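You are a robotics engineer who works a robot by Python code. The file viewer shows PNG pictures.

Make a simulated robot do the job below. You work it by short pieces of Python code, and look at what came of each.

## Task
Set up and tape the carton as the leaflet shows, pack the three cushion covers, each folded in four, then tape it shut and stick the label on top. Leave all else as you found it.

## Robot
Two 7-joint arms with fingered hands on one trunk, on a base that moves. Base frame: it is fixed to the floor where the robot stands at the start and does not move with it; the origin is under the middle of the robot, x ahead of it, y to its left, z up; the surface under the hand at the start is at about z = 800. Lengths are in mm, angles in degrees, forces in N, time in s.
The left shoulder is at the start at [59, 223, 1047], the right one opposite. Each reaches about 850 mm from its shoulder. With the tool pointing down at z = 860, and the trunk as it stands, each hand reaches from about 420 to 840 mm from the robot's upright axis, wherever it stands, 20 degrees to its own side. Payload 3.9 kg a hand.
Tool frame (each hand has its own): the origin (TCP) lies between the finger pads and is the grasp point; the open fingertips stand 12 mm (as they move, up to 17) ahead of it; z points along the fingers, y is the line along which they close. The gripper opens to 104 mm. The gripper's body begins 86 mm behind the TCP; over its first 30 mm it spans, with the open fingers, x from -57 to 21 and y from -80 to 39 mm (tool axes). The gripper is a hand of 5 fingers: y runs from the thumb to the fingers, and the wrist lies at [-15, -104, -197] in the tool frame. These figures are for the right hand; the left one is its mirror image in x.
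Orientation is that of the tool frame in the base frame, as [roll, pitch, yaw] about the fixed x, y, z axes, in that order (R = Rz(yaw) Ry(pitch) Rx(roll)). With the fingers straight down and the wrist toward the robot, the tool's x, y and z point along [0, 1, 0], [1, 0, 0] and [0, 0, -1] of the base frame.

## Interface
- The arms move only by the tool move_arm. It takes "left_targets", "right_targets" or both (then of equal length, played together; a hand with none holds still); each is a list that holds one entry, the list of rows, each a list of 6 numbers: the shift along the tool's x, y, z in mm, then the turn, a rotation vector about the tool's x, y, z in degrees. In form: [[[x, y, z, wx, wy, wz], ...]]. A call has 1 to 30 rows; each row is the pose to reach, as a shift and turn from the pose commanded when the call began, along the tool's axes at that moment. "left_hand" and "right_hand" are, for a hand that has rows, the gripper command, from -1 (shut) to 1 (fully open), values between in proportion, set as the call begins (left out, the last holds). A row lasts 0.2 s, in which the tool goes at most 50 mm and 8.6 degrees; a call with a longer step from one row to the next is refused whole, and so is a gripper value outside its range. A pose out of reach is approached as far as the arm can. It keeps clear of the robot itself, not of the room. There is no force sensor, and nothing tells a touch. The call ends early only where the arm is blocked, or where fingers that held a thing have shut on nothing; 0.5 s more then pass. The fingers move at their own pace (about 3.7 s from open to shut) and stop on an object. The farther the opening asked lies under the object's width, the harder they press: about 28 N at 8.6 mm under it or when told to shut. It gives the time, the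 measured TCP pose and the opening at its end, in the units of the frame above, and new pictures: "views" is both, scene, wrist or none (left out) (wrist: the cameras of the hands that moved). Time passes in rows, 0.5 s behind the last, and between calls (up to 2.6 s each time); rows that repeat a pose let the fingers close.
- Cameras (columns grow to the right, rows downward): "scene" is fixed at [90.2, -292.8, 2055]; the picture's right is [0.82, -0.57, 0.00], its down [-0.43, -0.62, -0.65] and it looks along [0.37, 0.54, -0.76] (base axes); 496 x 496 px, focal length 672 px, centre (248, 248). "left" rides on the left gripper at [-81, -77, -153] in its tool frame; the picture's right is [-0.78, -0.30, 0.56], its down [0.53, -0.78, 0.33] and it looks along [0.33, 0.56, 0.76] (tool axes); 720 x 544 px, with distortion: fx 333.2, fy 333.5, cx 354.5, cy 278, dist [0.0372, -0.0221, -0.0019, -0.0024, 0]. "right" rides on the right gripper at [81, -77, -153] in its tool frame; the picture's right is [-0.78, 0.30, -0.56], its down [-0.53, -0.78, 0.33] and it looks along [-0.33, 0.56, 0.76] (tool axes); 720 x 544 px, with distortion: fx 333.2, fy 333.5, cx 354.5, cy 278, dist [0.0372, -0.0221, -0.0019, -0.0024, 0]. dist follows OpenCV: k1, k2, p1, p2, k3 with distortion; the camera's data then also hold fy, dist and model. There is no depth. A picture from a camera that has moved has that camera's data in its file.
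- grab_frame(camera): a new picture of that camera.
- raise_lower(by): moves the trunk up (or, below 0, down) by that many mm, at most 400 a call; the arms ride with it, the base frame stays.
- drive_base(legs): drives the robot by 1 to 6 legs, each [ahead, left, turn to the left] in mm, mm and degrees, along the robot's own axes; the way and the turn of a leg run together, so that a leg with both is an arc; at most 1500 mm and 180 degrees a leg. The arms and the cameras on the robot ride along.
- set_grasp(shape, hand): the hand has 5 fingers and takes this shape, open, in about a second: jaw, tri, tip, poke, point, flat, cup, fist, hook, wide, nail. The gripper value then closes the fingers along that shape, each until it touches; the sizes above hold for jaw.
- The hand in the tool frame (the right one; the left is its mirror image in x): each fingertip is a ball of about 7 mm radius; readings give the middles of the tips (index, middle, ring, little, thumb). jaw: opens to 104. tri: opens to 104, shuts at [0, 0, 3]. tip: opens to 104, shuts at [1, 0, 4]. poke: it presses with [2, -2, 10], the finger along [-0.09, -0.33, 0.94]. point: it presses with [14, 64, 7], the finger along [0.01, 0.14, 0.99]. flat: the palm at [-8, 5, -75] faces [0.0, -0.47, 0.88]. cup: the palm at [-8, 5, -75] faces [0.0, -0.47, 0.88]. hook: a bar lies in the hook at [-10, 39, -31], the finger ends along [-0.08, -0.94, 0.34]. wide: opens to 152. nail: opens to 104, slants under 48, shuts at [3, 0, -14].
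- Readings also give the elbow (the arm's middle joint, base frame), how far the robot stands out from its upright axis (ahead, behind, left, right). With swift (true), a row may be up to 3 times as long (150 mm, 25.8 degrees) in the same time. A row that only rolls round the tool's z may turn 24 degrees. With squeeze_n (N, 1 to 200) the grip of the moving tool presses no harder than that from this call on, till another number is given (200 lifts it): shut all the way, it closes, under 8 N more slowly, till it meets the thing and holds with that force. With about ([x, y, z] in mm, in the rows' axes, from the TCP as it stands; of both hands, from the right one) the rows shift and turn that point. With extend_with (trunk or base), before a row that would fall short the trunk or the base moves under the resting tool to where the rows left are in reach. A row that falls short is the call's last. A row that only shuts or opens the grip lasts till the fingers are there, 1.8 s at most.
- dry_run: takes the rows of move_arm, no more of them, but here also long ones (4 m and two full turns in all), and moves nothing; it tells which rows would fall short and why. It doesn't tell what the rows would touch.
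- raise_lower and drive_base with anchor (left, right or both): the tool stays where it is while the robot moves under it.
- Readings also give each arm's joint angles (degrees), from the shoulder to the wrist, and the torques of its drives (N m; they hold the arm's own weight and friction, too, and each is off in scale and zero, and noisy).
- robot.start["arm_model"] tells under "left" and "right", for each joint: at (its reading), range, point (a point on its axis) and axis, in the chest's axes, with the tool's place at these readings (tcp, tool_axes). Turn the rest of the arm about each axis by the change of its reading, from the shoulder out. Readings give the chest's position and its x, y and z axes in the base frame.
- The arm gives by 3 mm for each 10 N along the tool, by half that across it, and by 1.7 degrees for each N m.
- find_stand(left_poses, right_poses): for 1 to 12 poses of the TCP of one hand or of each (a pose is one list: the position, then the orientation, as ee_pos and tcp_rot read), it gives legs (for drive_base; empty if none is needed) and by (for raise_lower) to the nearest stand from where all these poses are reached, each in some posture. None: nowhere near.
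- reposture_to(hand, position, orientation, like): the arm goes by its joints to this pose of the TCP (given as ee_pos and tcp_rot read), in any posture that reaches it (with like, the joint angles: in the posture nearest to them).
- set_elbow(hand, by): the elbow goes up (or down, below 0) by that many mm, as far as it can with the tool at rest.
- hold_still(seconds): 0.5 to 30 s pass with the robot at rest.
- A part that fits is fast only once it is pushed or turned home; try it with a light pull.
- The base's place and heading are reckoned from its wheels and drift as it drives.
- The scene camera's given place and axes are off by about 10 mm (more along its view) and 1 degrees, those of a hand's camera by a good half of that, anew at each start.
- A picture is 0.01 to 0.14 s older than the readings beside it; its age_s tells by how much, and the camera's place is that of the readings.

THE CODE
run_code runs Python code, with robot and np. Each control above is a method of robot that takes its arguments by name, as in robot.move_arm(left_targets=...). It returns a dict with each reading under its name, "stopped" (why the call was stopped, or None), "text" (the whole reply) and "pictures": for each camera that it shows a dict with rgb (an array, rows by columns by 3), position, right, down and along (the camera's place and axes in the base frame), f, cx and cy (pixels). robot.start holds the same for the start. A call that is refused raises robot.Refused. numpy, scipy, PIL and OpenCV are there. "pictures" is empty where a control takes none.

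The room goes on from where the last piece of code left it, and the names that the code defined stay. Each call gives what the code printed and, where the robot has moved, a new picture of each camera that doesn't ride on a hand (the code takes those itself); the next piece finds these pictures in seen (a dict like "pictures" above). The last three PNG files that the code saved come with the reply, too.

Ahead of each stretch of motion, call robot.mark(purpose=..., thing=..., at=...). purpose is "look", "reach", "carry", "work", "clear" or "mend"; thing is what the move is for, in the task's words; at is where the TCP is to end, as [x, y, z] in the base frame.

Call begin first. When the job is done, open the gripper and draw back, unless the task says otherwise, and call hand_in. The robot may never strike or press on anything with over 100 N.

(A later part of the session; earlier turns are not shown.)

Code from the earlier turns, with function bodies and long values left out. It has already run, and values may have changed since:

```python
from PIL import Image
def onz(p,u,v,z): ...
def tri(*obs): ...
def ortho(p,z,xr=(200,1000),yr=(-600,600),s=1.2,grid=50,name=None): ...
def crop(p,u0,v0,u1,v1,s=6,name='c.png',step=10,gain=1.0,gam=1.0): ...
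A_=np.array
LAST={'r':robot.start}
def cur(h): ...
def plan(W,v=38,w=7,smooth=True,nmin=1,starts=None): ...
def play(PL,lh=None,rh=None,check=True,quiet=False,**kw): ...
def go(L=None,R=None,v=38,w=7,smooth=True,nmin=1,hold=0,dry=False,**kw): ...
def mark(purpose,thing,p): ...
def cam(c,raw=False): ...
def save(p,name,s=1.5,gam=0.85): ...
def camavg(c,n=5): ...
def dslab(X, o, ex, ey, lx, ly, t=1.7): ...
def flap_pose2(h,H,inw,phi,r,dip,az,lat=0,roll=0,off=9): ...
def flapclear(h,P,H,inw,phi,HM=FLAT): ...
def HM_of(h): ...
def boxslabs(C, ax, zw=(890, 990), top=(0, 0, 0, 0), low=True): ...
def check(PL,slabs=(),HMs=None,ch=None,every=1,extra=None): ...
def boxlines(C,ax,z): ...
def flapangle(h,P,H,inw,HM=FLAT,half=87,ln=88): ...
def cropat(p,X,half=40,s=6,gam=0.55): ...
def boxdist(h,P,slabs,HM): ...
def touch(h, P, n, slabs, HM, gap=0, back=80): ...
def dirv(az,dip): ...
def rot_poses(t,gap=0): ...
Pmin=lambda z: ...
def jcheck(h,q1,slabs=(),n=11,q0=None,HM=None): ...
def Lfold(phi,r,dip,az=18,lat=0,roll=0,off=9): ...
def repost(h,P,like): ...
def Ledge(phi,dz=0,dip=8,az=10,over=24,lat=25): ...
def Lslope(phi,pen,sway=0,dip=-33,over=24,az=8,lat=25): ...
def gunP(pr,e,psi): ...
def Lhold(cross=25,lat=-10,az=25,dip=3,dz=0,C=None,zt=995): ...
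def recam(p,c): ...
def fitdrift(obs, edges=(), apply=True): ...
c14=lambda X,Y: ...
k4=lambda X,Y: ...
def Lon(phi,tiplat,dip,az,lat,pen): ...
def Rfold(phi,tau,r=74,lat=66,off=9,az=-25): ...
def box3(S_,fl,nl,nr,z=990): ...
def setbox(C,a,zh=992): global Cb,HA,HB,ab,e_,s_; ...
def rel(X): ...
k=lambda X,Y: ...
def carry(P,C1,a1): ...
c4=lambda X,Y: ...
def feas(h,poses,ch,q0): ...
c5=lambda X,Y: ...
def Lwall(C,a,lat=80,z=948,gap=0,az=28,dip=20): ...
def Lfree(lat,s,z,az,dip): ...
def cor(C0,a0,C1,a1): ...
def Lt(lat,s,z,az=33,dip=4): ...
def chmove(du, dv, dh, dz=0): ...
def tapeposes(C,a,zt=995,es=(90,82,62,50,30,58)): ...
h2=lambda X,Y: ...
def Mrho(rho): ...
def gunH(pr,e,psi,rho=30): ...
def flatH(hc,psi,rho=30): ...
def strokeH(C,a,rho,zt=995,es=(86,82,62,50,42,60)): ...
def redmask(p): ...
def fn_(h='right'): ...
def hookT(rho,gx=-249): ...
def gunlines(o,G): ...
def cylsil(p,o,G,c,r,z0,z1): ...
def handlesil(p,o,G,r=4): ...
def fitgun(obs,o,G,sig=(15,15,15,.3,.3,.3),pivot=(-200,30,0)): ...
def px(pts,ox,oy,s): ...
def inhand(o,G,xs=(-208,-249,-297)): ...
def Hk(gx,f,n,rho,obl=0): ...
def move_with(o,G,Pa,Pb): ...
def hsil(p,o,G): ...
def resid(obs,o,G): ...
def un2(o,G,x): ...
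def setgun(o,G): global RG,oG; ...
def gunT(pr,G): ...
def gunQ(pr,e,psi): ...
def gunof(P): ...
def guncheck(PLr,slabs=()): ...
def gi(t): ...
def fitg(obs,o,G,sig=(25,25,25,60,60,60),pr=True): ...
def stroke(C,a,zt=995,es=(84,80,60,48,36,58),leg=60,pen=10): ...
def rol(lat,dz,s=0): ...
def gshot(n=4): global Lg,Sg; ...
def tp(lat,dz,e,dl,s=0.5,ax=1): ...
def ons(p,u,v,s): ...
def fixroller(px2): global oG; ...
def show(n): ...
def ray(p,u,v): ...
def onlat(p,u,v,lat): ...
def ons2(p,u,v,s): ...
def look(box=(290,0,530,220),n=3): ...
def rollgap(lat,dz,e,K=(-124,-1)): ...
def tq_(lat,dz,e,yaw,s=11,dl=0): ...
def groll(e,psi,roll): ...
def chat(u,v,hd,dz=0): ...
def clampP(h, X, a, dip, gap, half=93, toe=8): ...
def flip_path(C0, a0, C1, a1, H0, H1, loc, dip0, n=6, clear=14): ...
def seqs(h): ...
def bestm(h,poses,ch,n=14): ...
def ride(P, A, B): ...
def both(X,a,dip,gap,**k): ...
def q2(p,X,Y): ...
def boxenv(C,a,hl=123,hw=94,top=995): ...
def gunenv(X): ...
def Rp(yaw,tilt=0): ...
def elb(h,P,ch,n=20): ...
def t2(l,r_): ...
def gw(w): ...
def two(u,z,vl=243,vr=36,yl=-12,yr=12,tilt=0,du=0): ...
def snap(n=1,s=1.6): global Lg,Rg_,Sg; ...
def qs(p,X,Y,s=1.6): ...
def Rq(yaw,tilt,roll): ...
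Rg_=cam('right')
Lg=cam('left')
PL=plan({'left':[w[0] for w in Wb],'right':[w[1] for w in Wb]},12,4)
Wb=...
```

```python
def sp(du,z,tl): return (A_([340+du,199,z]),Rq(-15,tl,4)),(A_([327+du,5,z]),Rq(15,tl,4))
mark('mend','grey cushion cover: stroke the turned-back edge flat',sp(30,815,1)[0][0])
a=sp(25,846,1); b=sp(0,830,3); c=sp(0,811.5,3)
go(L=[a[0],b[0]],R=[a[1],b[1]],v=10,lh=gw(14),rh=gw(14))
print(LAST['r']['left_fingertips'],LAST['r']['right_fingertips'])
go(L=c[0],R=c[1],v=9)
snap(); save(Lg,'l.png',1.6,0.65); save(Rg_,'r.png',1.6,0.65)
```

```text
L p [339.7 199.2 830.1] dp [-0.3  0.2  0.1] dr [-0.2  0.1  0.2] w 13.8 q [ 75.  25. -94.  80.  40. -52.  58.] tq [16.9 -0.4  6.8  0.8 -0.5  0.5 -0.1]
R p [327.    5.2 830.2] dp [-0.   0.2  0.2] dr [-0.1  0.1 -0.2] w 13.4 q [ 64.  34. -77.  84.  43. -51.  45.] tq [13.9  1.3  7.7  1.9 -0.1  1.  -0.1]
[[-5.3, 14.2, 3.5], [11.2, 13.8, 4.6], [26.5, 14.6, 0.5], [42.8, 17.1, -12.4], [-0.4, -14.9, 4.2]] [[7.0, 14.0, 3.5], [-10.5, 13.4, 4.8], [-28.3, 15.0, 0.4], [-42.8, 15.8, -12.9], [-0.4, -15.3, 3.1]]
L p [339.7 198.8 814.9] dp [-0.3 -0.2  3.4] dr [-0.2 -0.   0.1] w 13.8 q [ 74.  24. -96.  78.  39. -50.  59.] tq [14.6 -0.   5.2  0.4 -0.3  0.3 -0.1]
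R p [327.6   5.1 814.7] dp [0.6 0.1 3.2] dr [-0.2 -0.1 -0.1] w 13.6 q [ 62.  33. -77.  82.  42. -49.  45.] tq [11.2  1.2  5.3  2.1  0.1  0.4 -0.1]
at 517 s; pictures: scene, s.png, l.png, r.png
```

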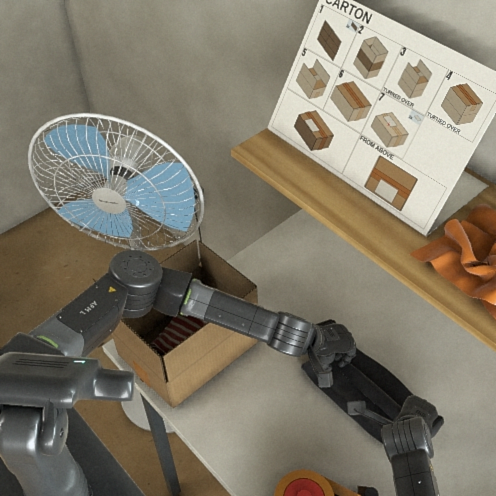

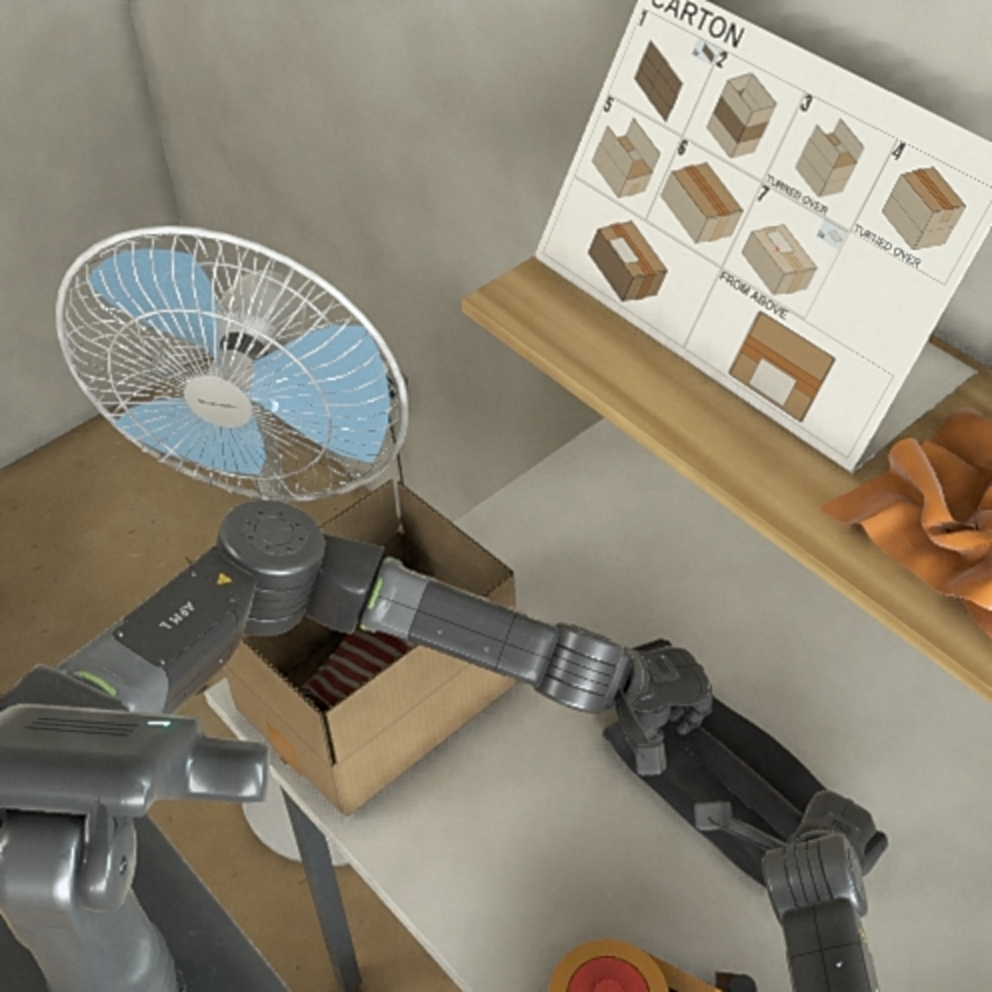

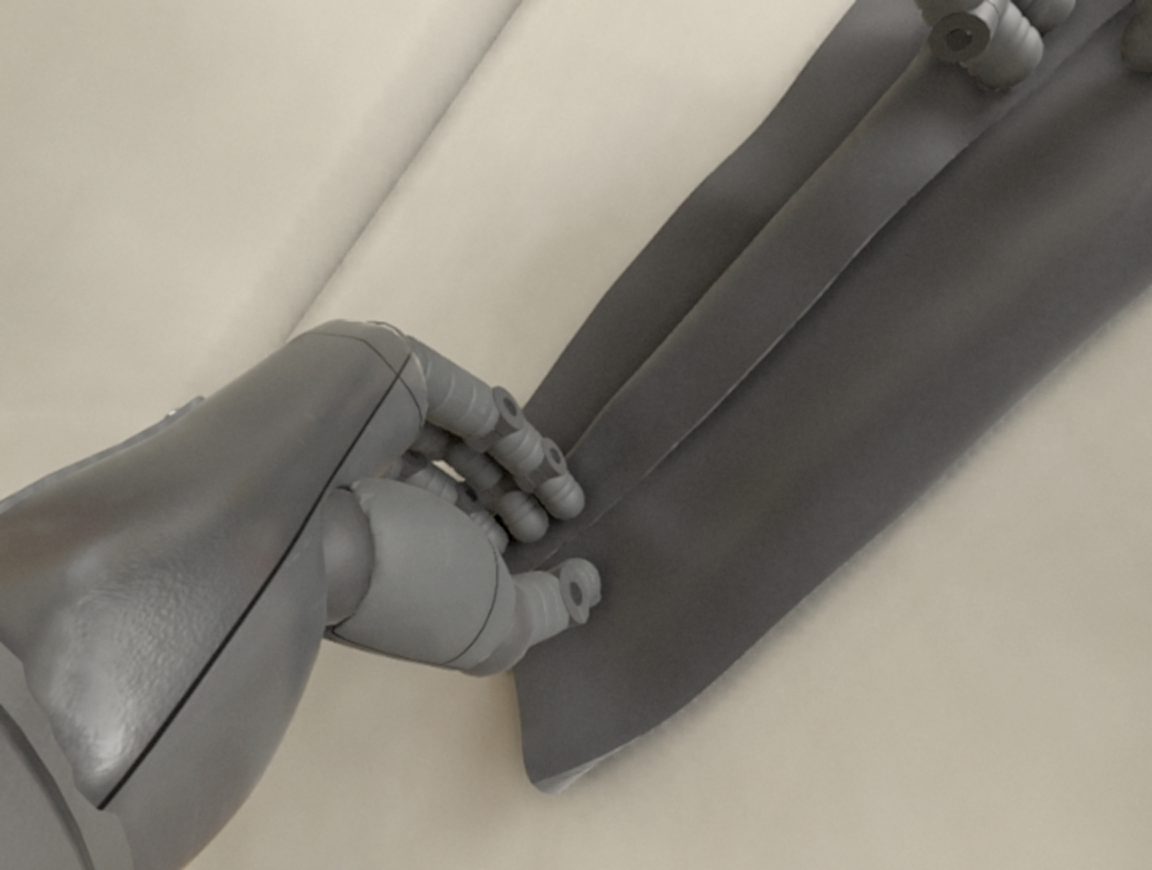

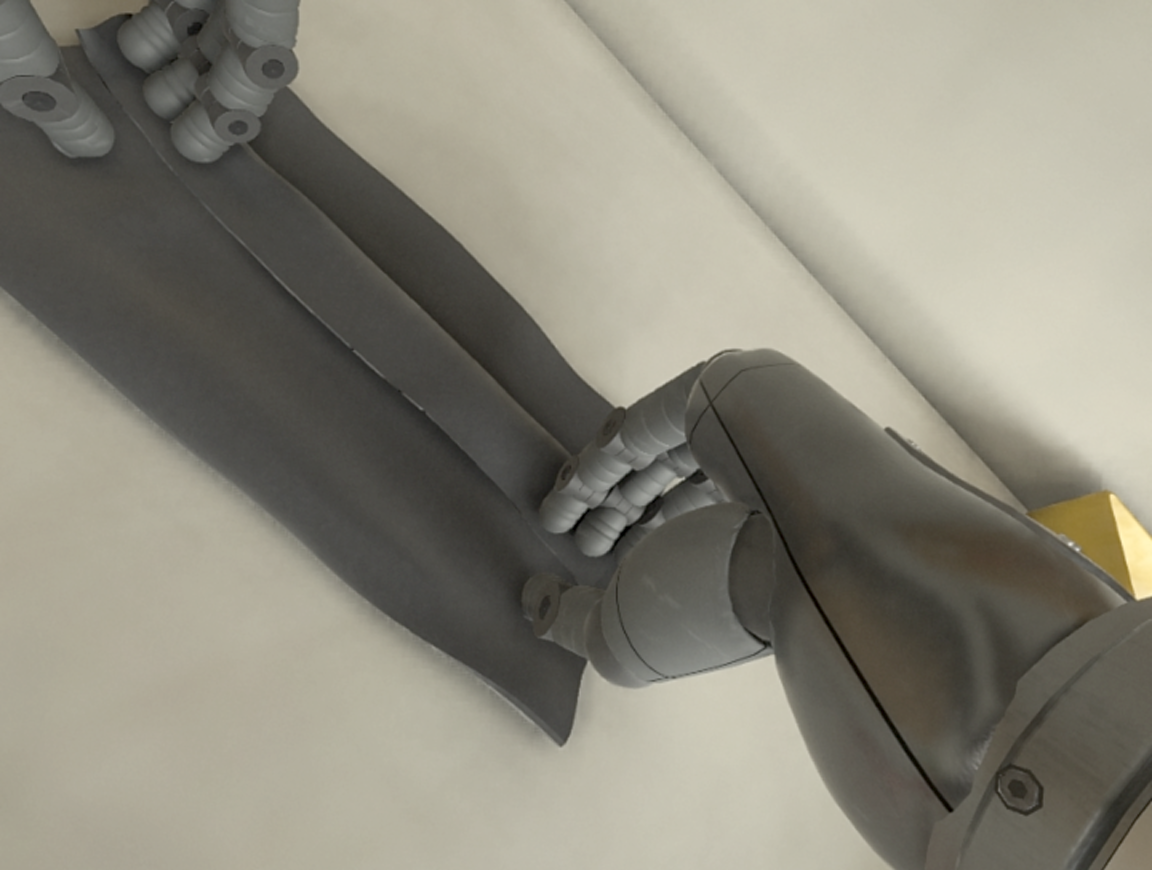

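```python
def sp2(s,z,tl): return (A_([340+s,199-0.15*s,z]),Rq(-15,tl,4)),(A_([327+s,5+0.15*s,z]),Rq(15,tl,4))
PL={'left':[],'right':[]}
for i in range(1,8):
    t=min(i/7,1); p=sp2(19*t,811.5+0.8*t,3-1.2*t); PL['left'].append(p[0]); PL['right'].append(p[1])
play(PL,lh=gw(53),rh=gw(53))
snap(); save(Lg,'l.png',1.6,0.65); save(Rg_,'r.png',1.6,0.65)
```

```text
L p [358.8 196.1 814.1] dp [-0.2 -0.1  1.8] dr [-0.2 -0.1  0. ] w 34.1 q [ 75.  21. -96.  71.  44. -49.  54.] tq [15.9 -0.3  5.4  0.5 -0.5  0.2 -0. ]
R p [346.4   8.4 813.6] dp [0.4 0.6 1.3] dr [-0.1 -0.  -0. ] w 35.1 q [ 64.  30. -77.  76.  46. -48.  41.] tq [13.4  1.2  5.9  2.3 -0.   0.4 -0. ]
at 519 s; pictures: scene, s.png, l.png, r.png
```

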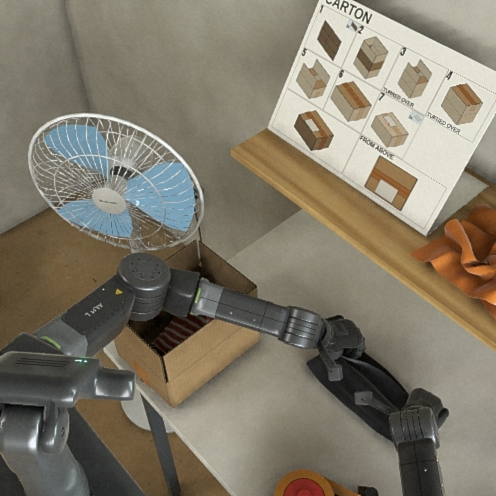

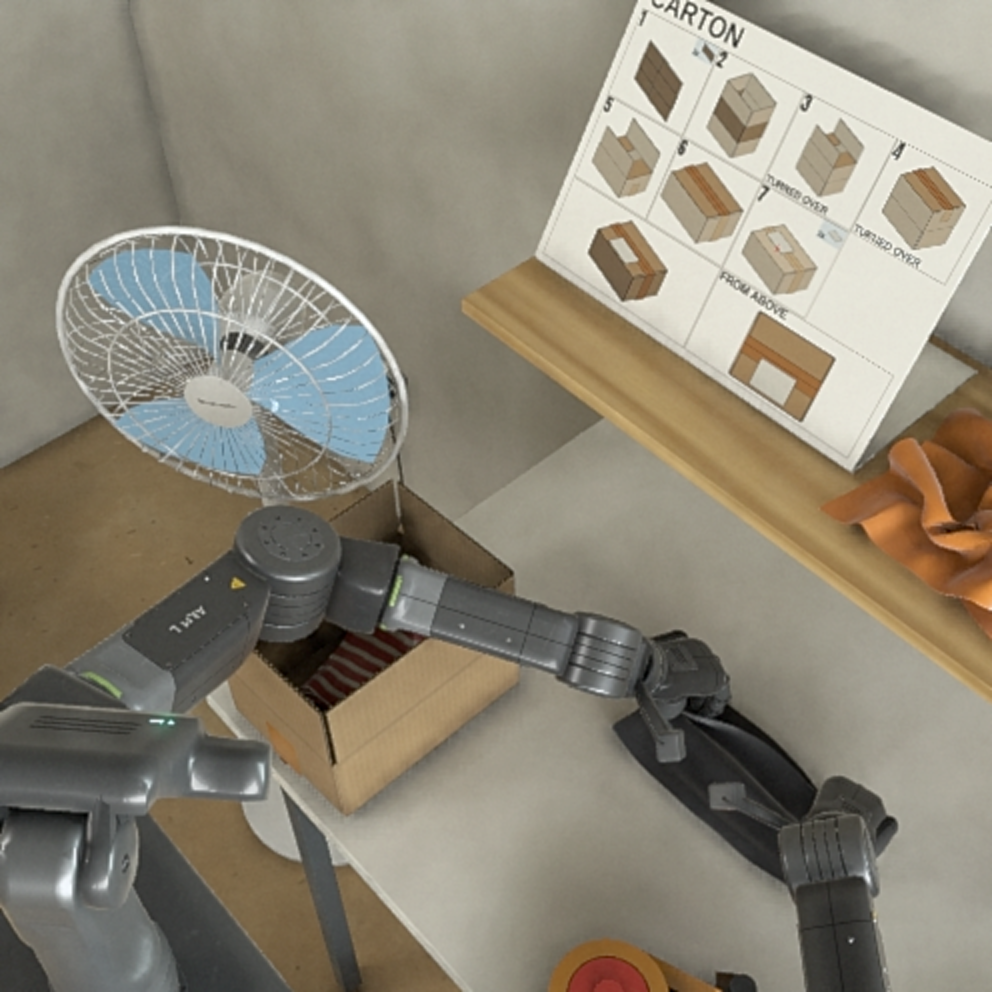

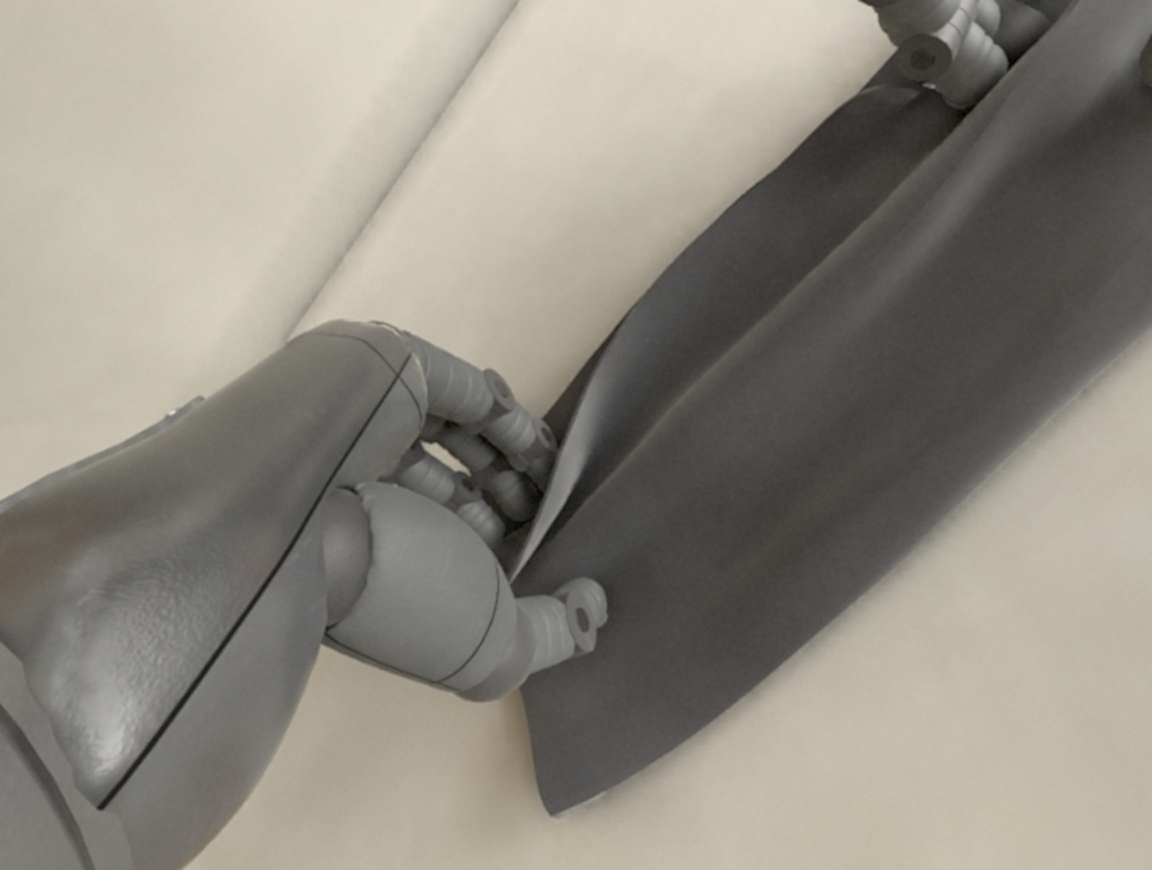

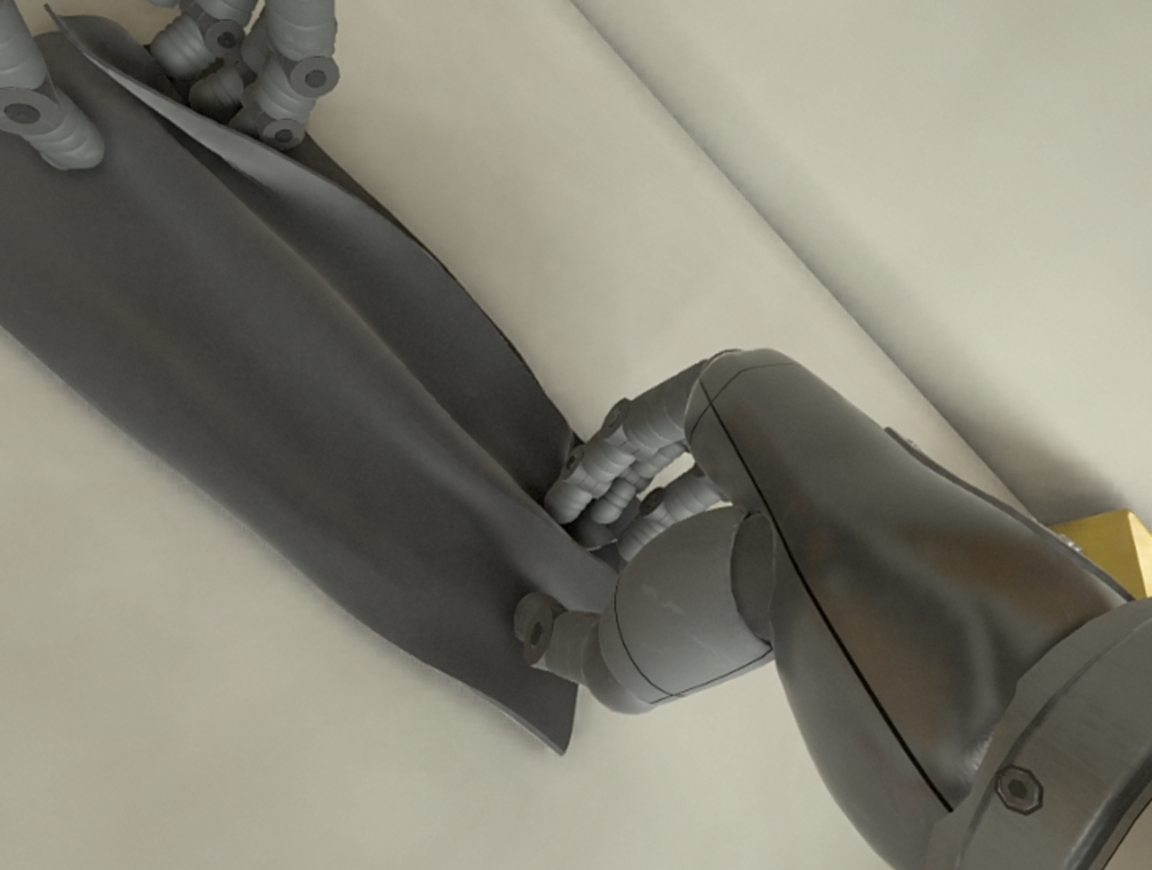

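```python
W=[sp2(22,820,1),sp2(45,821,0),sp2(68,830,0),sp2(80,852,-1)]
W=[((l[0]*[1,0,1]+[0,200,0],l[1]),(r[0]*[1,0,1]+[3,4,0],r[1])) for l,r in W]
go(L=[w[0] for w in W],R=[w[1] for w in W],v=10,w=4)
snap(); save(Lg,'l.png',1.6,0.65); save(Rg_,'r.png',1.6,0.65)
```

```text
L p [420.3 201.5 851.8] dp [ 0.3  1.5 -0.2] dr [-0.1 -0.1 -0.1] w 52.4 q [ 78.  13. -91.  50.  60. -48.  33.] tq [18.9 -0.2  5.4  1.2 -0.4  0.7 -0. ]
R p [410.7   4.6 852.3] dp [0.7 0.6 0.3] dr [ 0.  -0.   0.1] w 52.8 q [ 72.  20. -76.  55.  61. -50.  23.] tq [15.9  0.7  6.3  1.8 -0.   1.  -0.1]
at 522 s; pictures: scene, s.png, l.png, r.png
```

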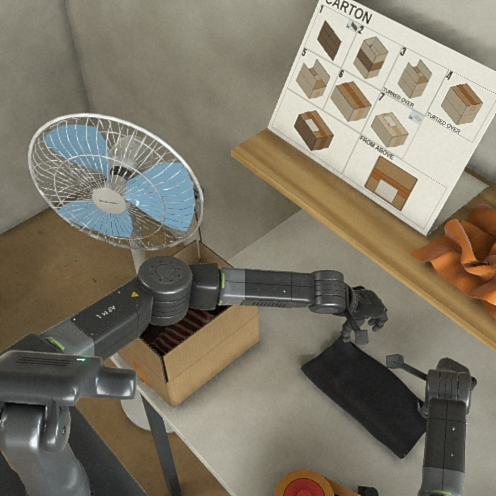

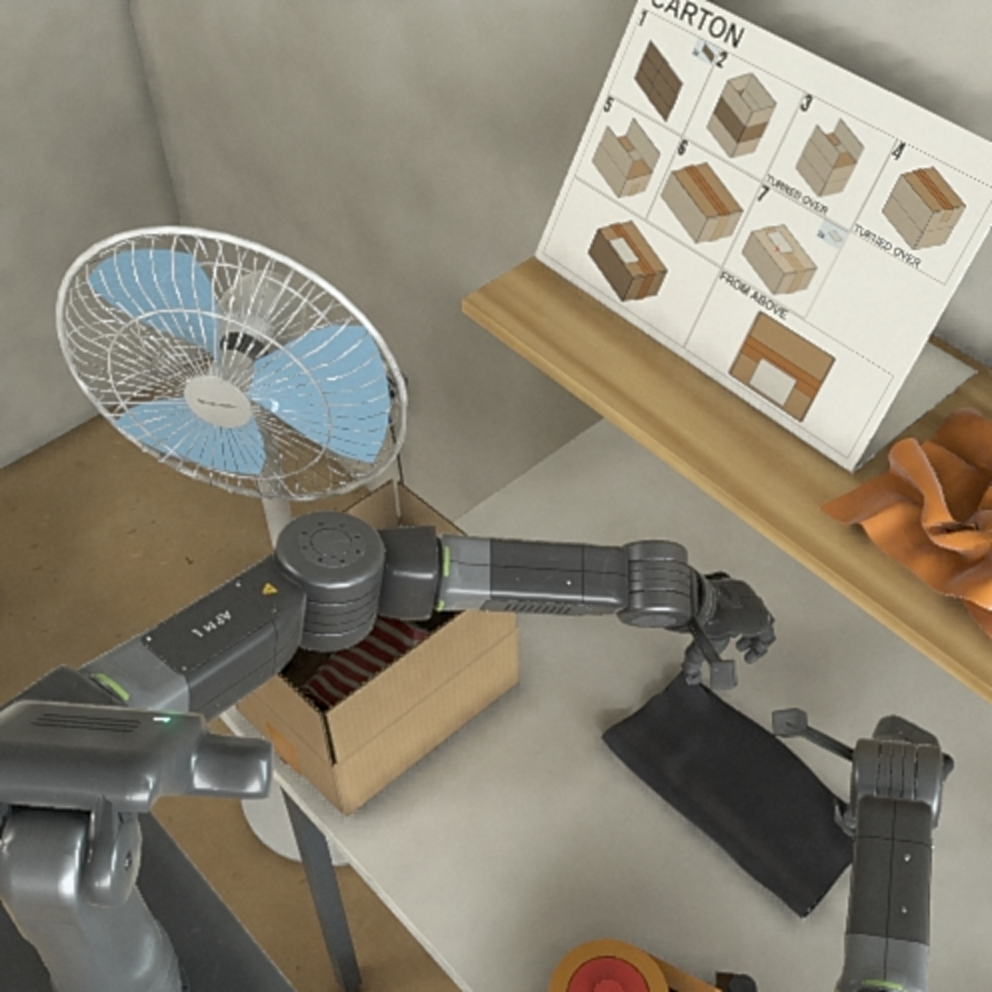

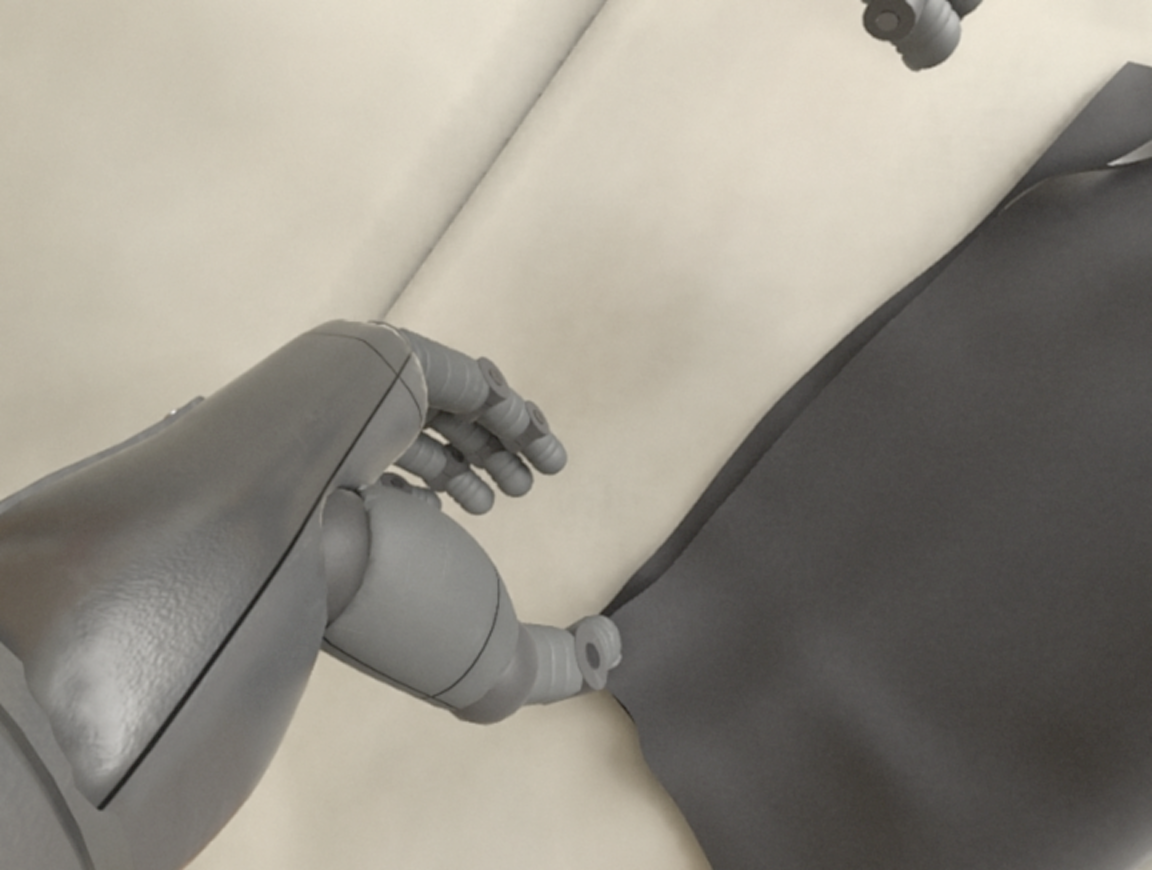

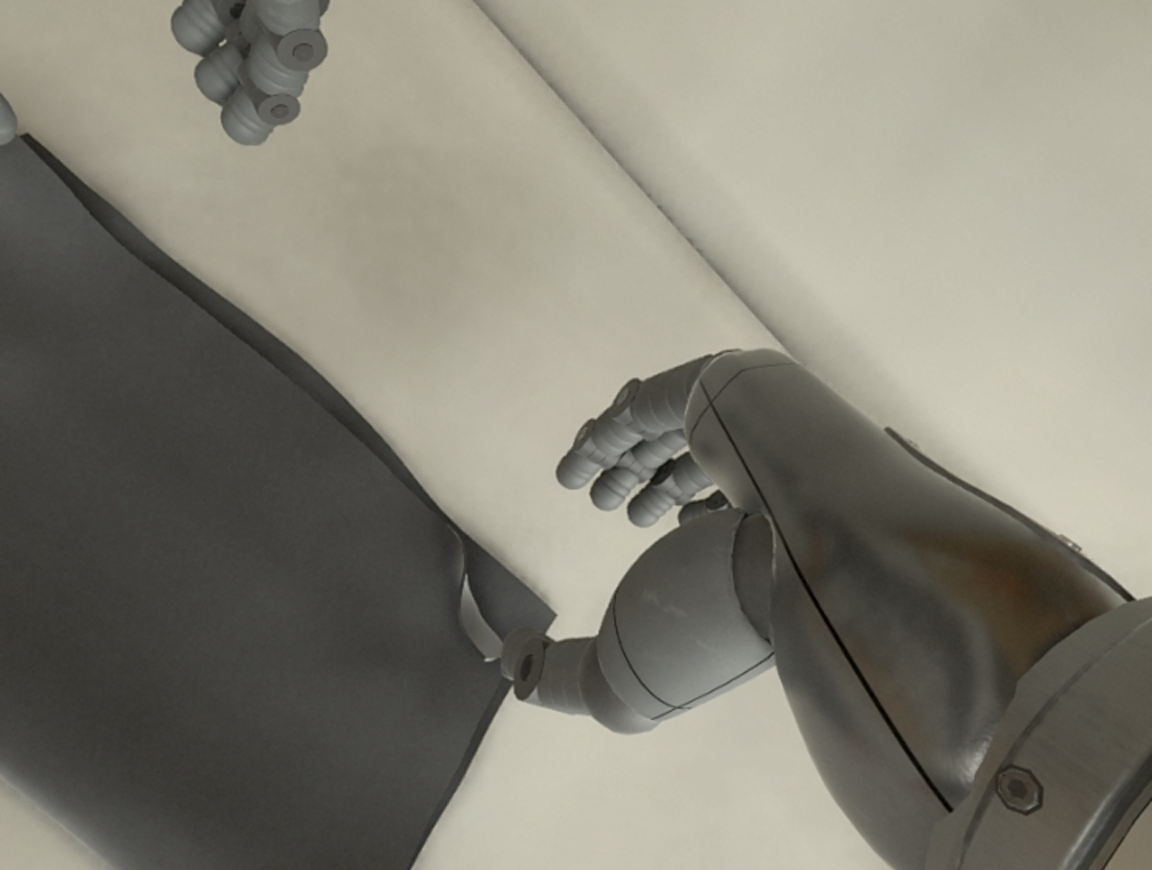

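```python
crop(Rg_,250,300,380,470,6,'c.png',gam=0.55); crop(Lg,600,20,720,160,7,'c2.png',gam=0.55)
print(tri(qs(Rg_,466,575),qs(Lg,1108,165)))
print([onz(*qs(Rg_,487,660),z).round() for z in (808,820,830)])
```

```text
(array([388.7,  23.5, 828.4]), [1.6, 1.6])
[array([379.,  -7., 808.]), array([376.,  -3., 820.]), array([373.,  -0., 830.])]
at 522 s; pictures: c.png, c2.png
```

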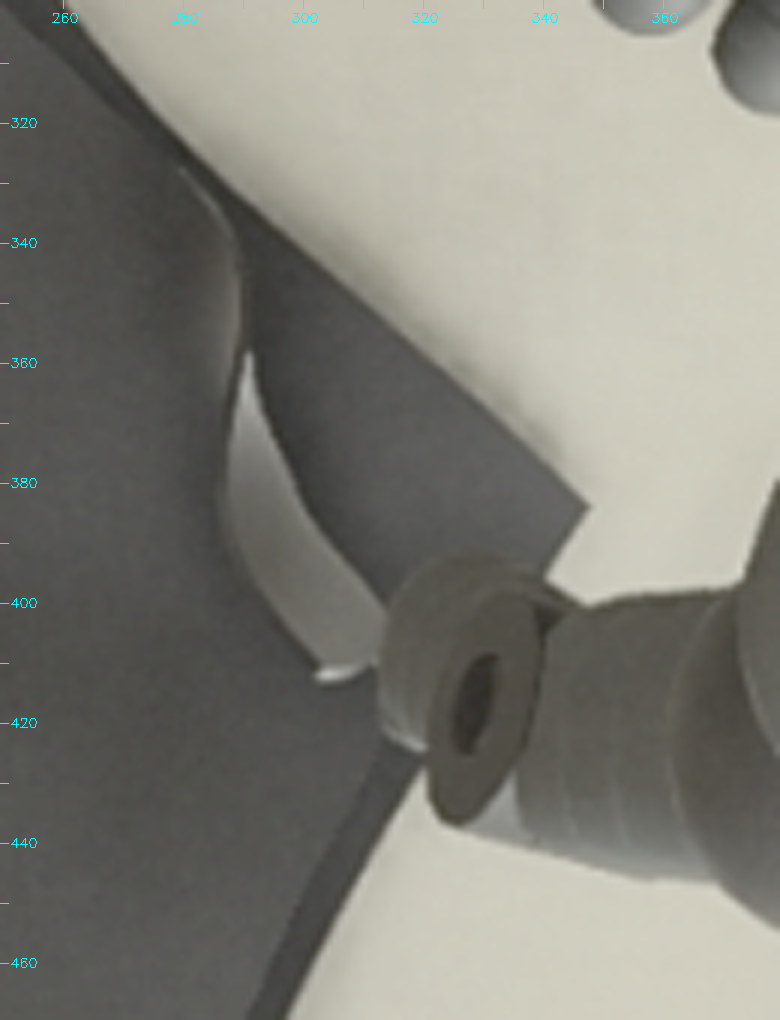

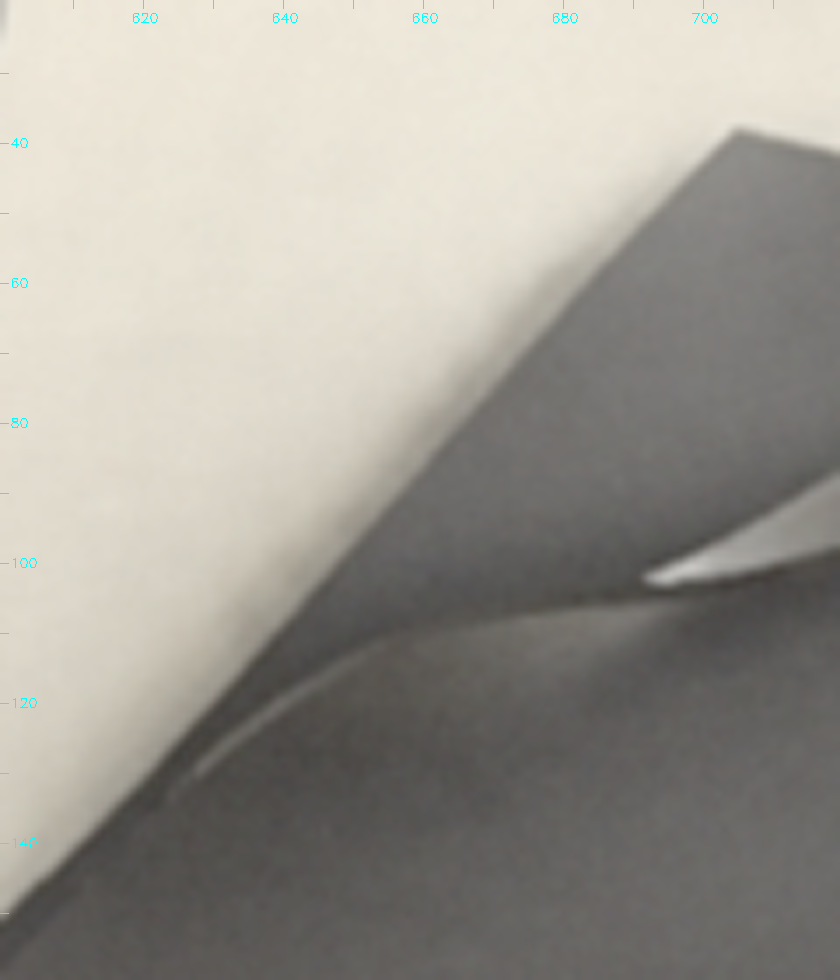

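```python
R_=Rq(15,2,0)
mark('mend','grey cushion cover: lay the curled corner flat',[440,6,830])
W=[(A_([388,8,842.]),R_),(A_([386,8,820.]),R_),(A_([402,8,815.5]),R_),(A_([432,6,815.]),R_),(A_([442,4,822.]),R_),(A_([440,0,850.]),R_)]
PL=plan({'right':W,'left':[cur('left')]*len(W)},11,4); check(PL)
go(R=W,v=11); Rg_=cam('right'); save(Rg_,'r.png',1.6,0.65); Lg=cam('left'); save(Lg,'l.png',1.6,0.65)
```

```text
right n 13 ikerr 0 marg 36 q [ 72.  16. -76.  46.  58. -46.  20.] {'table': (3, 'thumb', 6), 'shelf': (42, 'wrist', 12), 'disp': (100, 'fore', 4)}
left n 13 ikerr 0 marg 36 q [ 77.  13. -87.  50.  58. -49.  31.] {'table': (39, 'fing', 0), 'shelf': (45, 'wrist', 0), 'carton': (43, 'fore', 12)}
hands 30 1
R p [440.8   0.3 850.5] dp [0.8 0.3 0.5] dr [-0.2 -0.1 -0. ] w 53.2 q [ 73.  16. -77.  46.  58. -46.  20.] tq [15.9  0.2  5.4  2.4 -0.1  0.9 -0. ]
at 525 s; pictures: scene, r.png, l.png
```

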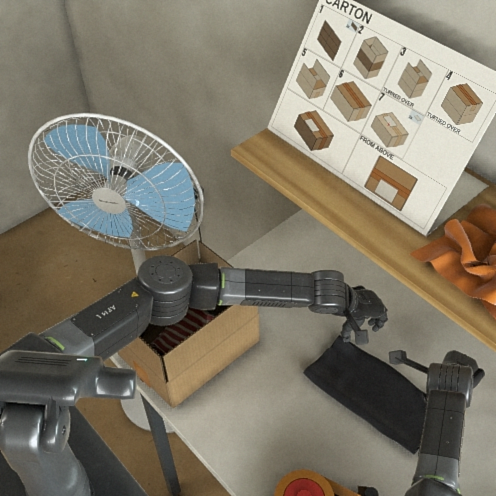

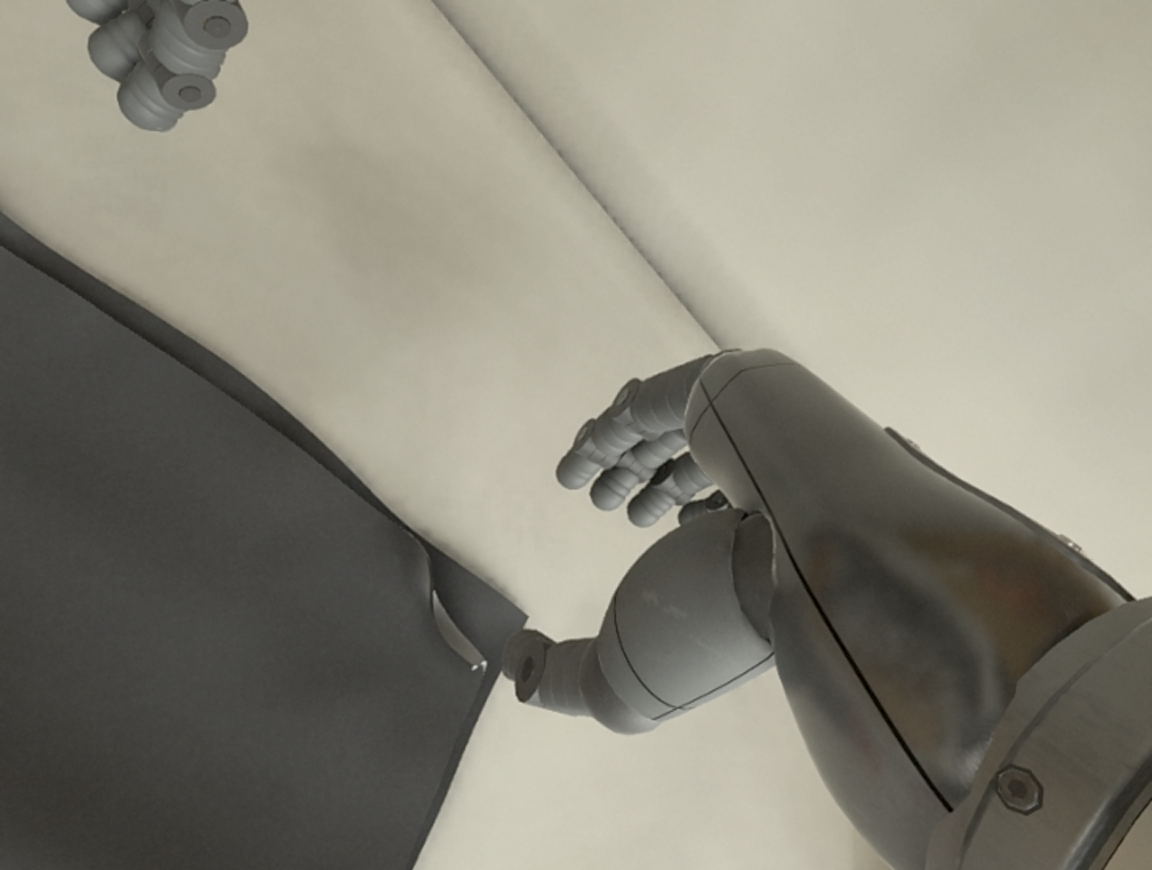

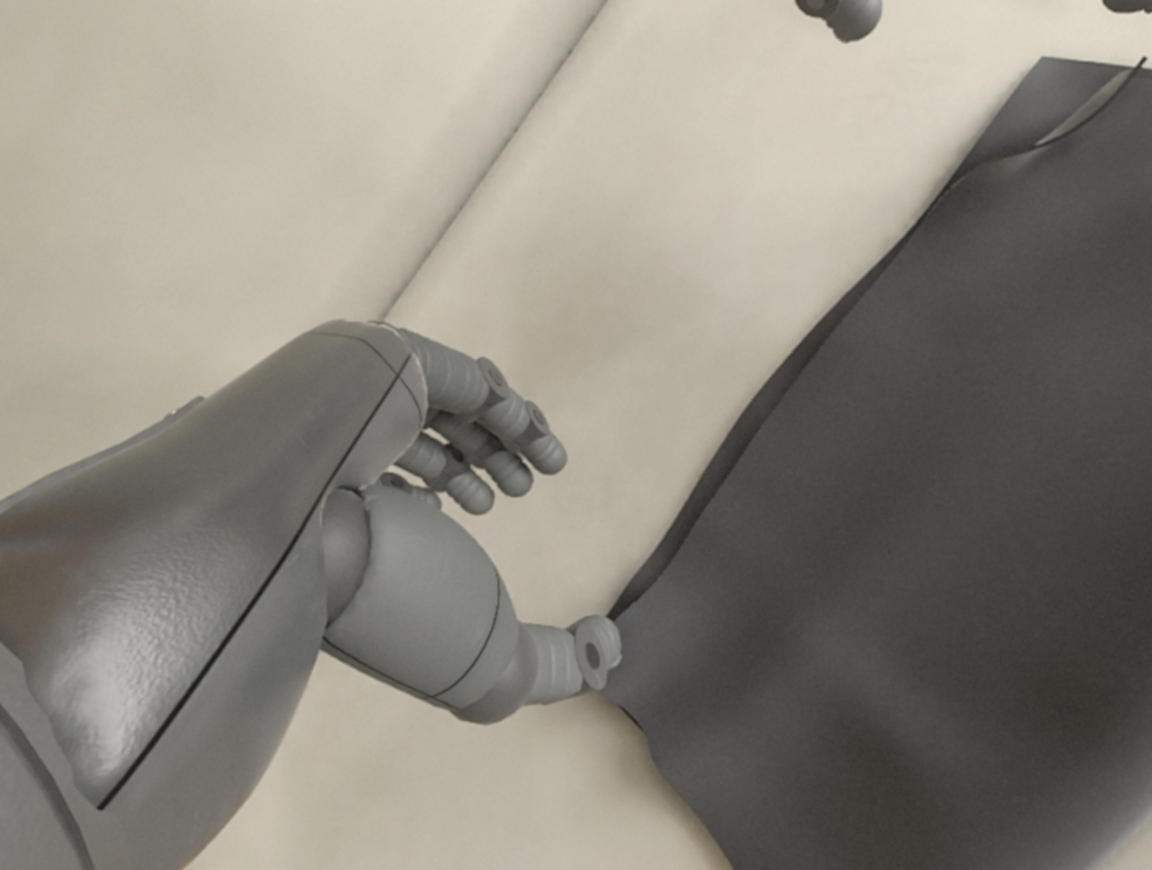

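```python
Sg=camavg('scene',3)
print(tri(qs(Rg_,527,617),qs(Lg,1042,57)), tri(qs(Rg_,474,670),qs(Lg,1143,59)))
im=ortho(Sg,805,(230,480),(-60,300),3,25,None); Image.fromarray((255*(im/255.)**0.6).astype(np.uint8)).save('o.png')
print(onz(*qs(Rg_,415,866),805),onz(*qs(Lg,730,866),805),onz(*qs(Lg,600,698),805))
```

```text
(array([434.7, -16.9, 807.3]), [0.0, 0.0]) (array([397.7,  -1.9, 832.7]), [0.2, 0.2])
[351.95 -31.19 805.  ] [324.15 235.3  805.  ] [387.78 244.95 805.  ]
at 525 s; pictures: o.png
```

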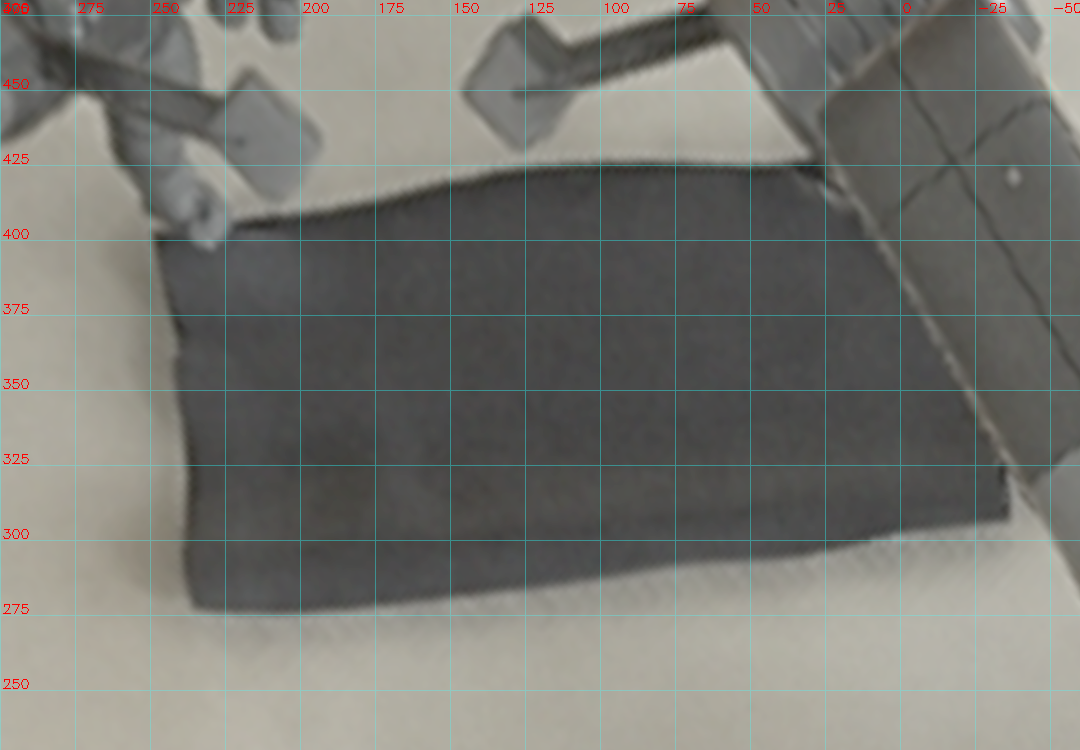

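```python
for rl in (0,4,6):
    Pm=(A_([352,108,810.5]),Rq(-82,0,rl))
    WL=[(A_([385,160,862.]),Rq(-46,0,rl)),(A_([354,111,842.]),Rq(-79,0,rl)),Pm]
    WR=[(A_([385,-35,880.]),Rp(16)),(A_([325,-65,915.]),Rp(16)),(A_([290,-75,935.]),Rp(16))]
    PL=plan({'left':WL,'right':WR},30,7); check(PL)
    go(L=WL,R=WR,dry=True);
```

```text
left n 12 ikerr 0 marg 11 q [ 72.  -6. -70.  13. 102. -63. -77.] {'table': (0, 'fing', 11), 'shelf': (34, 'wrist', 7), 'carton': (33, 'fore', 7)}
right n 12 ikerr 0 marg 40 q [ 73.  48. -74. 100.  56. -63.  38.] {'table': (41, 'thumb', 0), 'shelf': (42, 'wrist', 0), 'disp': (61, 'thumb', 11), 'gun': (103, 'thumb', 11)}
hands 38 0
12 rows: every row is in reach
left fingertips at the last pose, as now bent (base frame): [[668.0, 124.0, 807.0], [685.0, 128.0, 807.0], [700.0, 132.0, 811.0], [715.0, 135.0, 823.0], [656.0, 190.0, 808.0]]
right fingertips at the last pose, as now bent (base frame): [[656.0, -14.0, 931.0], [664.0, -29.0, 931.0], [670.0, -43.0, 935.0], [679.0, -57.0, 947.0], [596.0, -47.0, 932.0]]
left n 12 ikerr 0 marg 25 q [ 70.   2. -74.  31.  99. -57. -68.] {'table': (-1, 'fing', 11), 'shelf': (42, 'wrist', 8), 'carton': (21, 'elbow', 11)}
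right n 12 ikerr 0 marg 40 q [ 73.  48. -74. 100.  56. -63.  38.] {'table': (41, 'thumb', 0), 'shelf': (42, 'wrist', 0), 'disp': (61, 'thumb', 11), 'gun': (103, 'thumb', 11)}
hands 37 0
12 rows: every row is in reach
left fingertips at the last pose, as now bent (base frame): [[668.0, 124.0, 806.0], [685.0, 128.0, 807.0], [700.0, 132.0, 813.0], [714.0, 134.0, 826.0], [656.0, 190.0, 808.0]]
right fingertips at the last pose, as now bent (base frame): [[656.0, -14.0, 931.0], [664.0, -29.0, 931.0], [670.0, -43.0, 935.0], [679.0, -57.0, 947.0], [596.0, -47.0, 932.0]]
left n 12 ikerr 0 marg 27 q [ 70.   4. -76.  36.  98. -54. -66.] {'table': (-1, 'fing', 11), 'shelf': (46, 'wrist', 0), 'carton': (17, 'elbow', 11)}
right n 12 ikerr 0 marg 40 q [ 73.  48. -74. 100.  56. -63.  38.] {'table': (41, 'thumb', 0), 'shelf': (42, 'wrist', 0), 'disp': (61, 'thumb', 11), 'gun': (103, 'thumb', 11)}
hands 37 0
12 rows: every row is in reach
left fingertips at the last pose, as now bent (base frame): [[669.0, 124.0, 806.0], [685.0, 128.0, 808.0], [700.0, 132.0, 814.0], [714.0, 134.0, 827.0], [656.0, 190.0, 808.0]]
right fingertips at the last pose, as now bent (base frame): [[656.0, -14.0, 931.0], [664.0, -29.0, 931.0], [670.0, -43.0, 935.0], [679.0, -57.0, 947.0], [596.0, -47.0, 932.0]]
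at 525 s; pictures: scene
```

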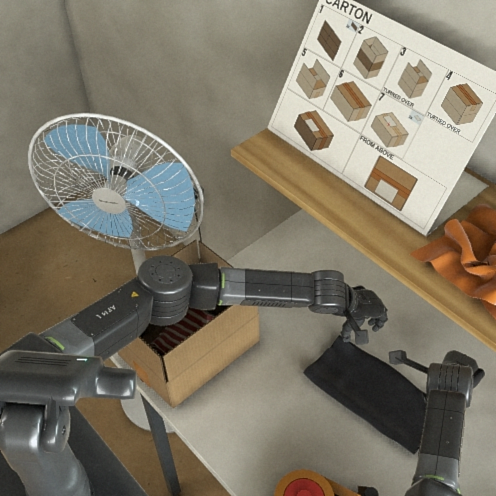

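```python
rl=3
Pm=(A_([352,108,810.5]),Rq(-83,0,rl))
WL=[(A_([385,160,862.]),Rq(-46,0,rl)),(A_([354,111,842.]),Rq(-80,0,rl)),(A_([352,108,826.]),Rq(-83,0,rl))]
mark('reach','grey cushion cover (middle, to fold it again)',Pm[0])
go(L=WL,R=WR,v=30,w=7,lh=gw(66))
go(L=Pm,v=10)
go(L=Pm,lh=-1,squeeze_n=14,hold=11)
mark('work','grey cushion cover: second fold',[280,125,950])
W=[(A_([340,109,850.]),Rq(-82,0,3)),(A_([312,112,890.]),Rq(-79,0,2))]
PL=plan({'left':W},16,5); check(PL); play(PL)
print(LAST['r']['left_fingertips']); snap(); save(Lg,'l.png',1.6,0.65); save(Rg_,'r.png',1.6,0.65)
```

```text
L p [351.7 108.2 826.1] dp [-0.3  0.2  0.1] dr [-0.1  0.1  0.2] w 65.0 q [ 72.   2. -74.  30. 100. -60. -68.] tq [18.8 -0.6  3.8  2.7  0.5  0.4 -0. ]
R p [289.5 -75.  935.3] dp [-0.5 -0.   0.3] dr [ 0.2 -0.2 -0.2] w 53.2 q [ 74.  49. -76. 100.  56. -62.  39.] tq [13.5  1.5  8.   1.4 -0.1  0.7 -0.2]
L p [352.9 108.6 813.3] dp [0.9 0.6 2.8] dr [-0.3 -0.   0.2] w 64.7 q [ 71.  -0. -73.  25. 100. -59. -72.] tq [16.2 -1.9  2.8  1.9  0.2  0.3 -0.1]
L p [353.5 107.9 813.4] dp [ 1.5 -0.1  2.9] dr [-0.1 -0.   0.2] w 6.0 q [ 71.  -0. -73.  25. 100. -59. -72.] tq [15.6 -1.4  2.4  1.9  0.2  0.1 -0.1]
left n 7 ikerr 0 marg 24 q [ 74.  16. -76.  61.  93. -59. -42.] {'table': (6, 'fing', 0), 'shelf': (40, 'wrist', 3), 'carton': (26, 'elbow', 1)}
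L p [312.4 113.4 889.9] dp [ 0.4  1.4 -0.1] dr [ 0.1 -0.1 -0.2] w 5.8 q [ 76.  16. -79.  62.  96. -58. -42.] tq [17.7 -1.2  6.9  1.8  0.5  0.5 -0. ]
[[-6.3, 5.9, 3.3], [11.0, 3.9, 4.5], [27.4, -0.3, 0.2], [43.5, 40.4, -11.7], [-1.3, -10.6, 2.1]]
at 536 s; pictures: scene, s.png, l.png, r.png
```

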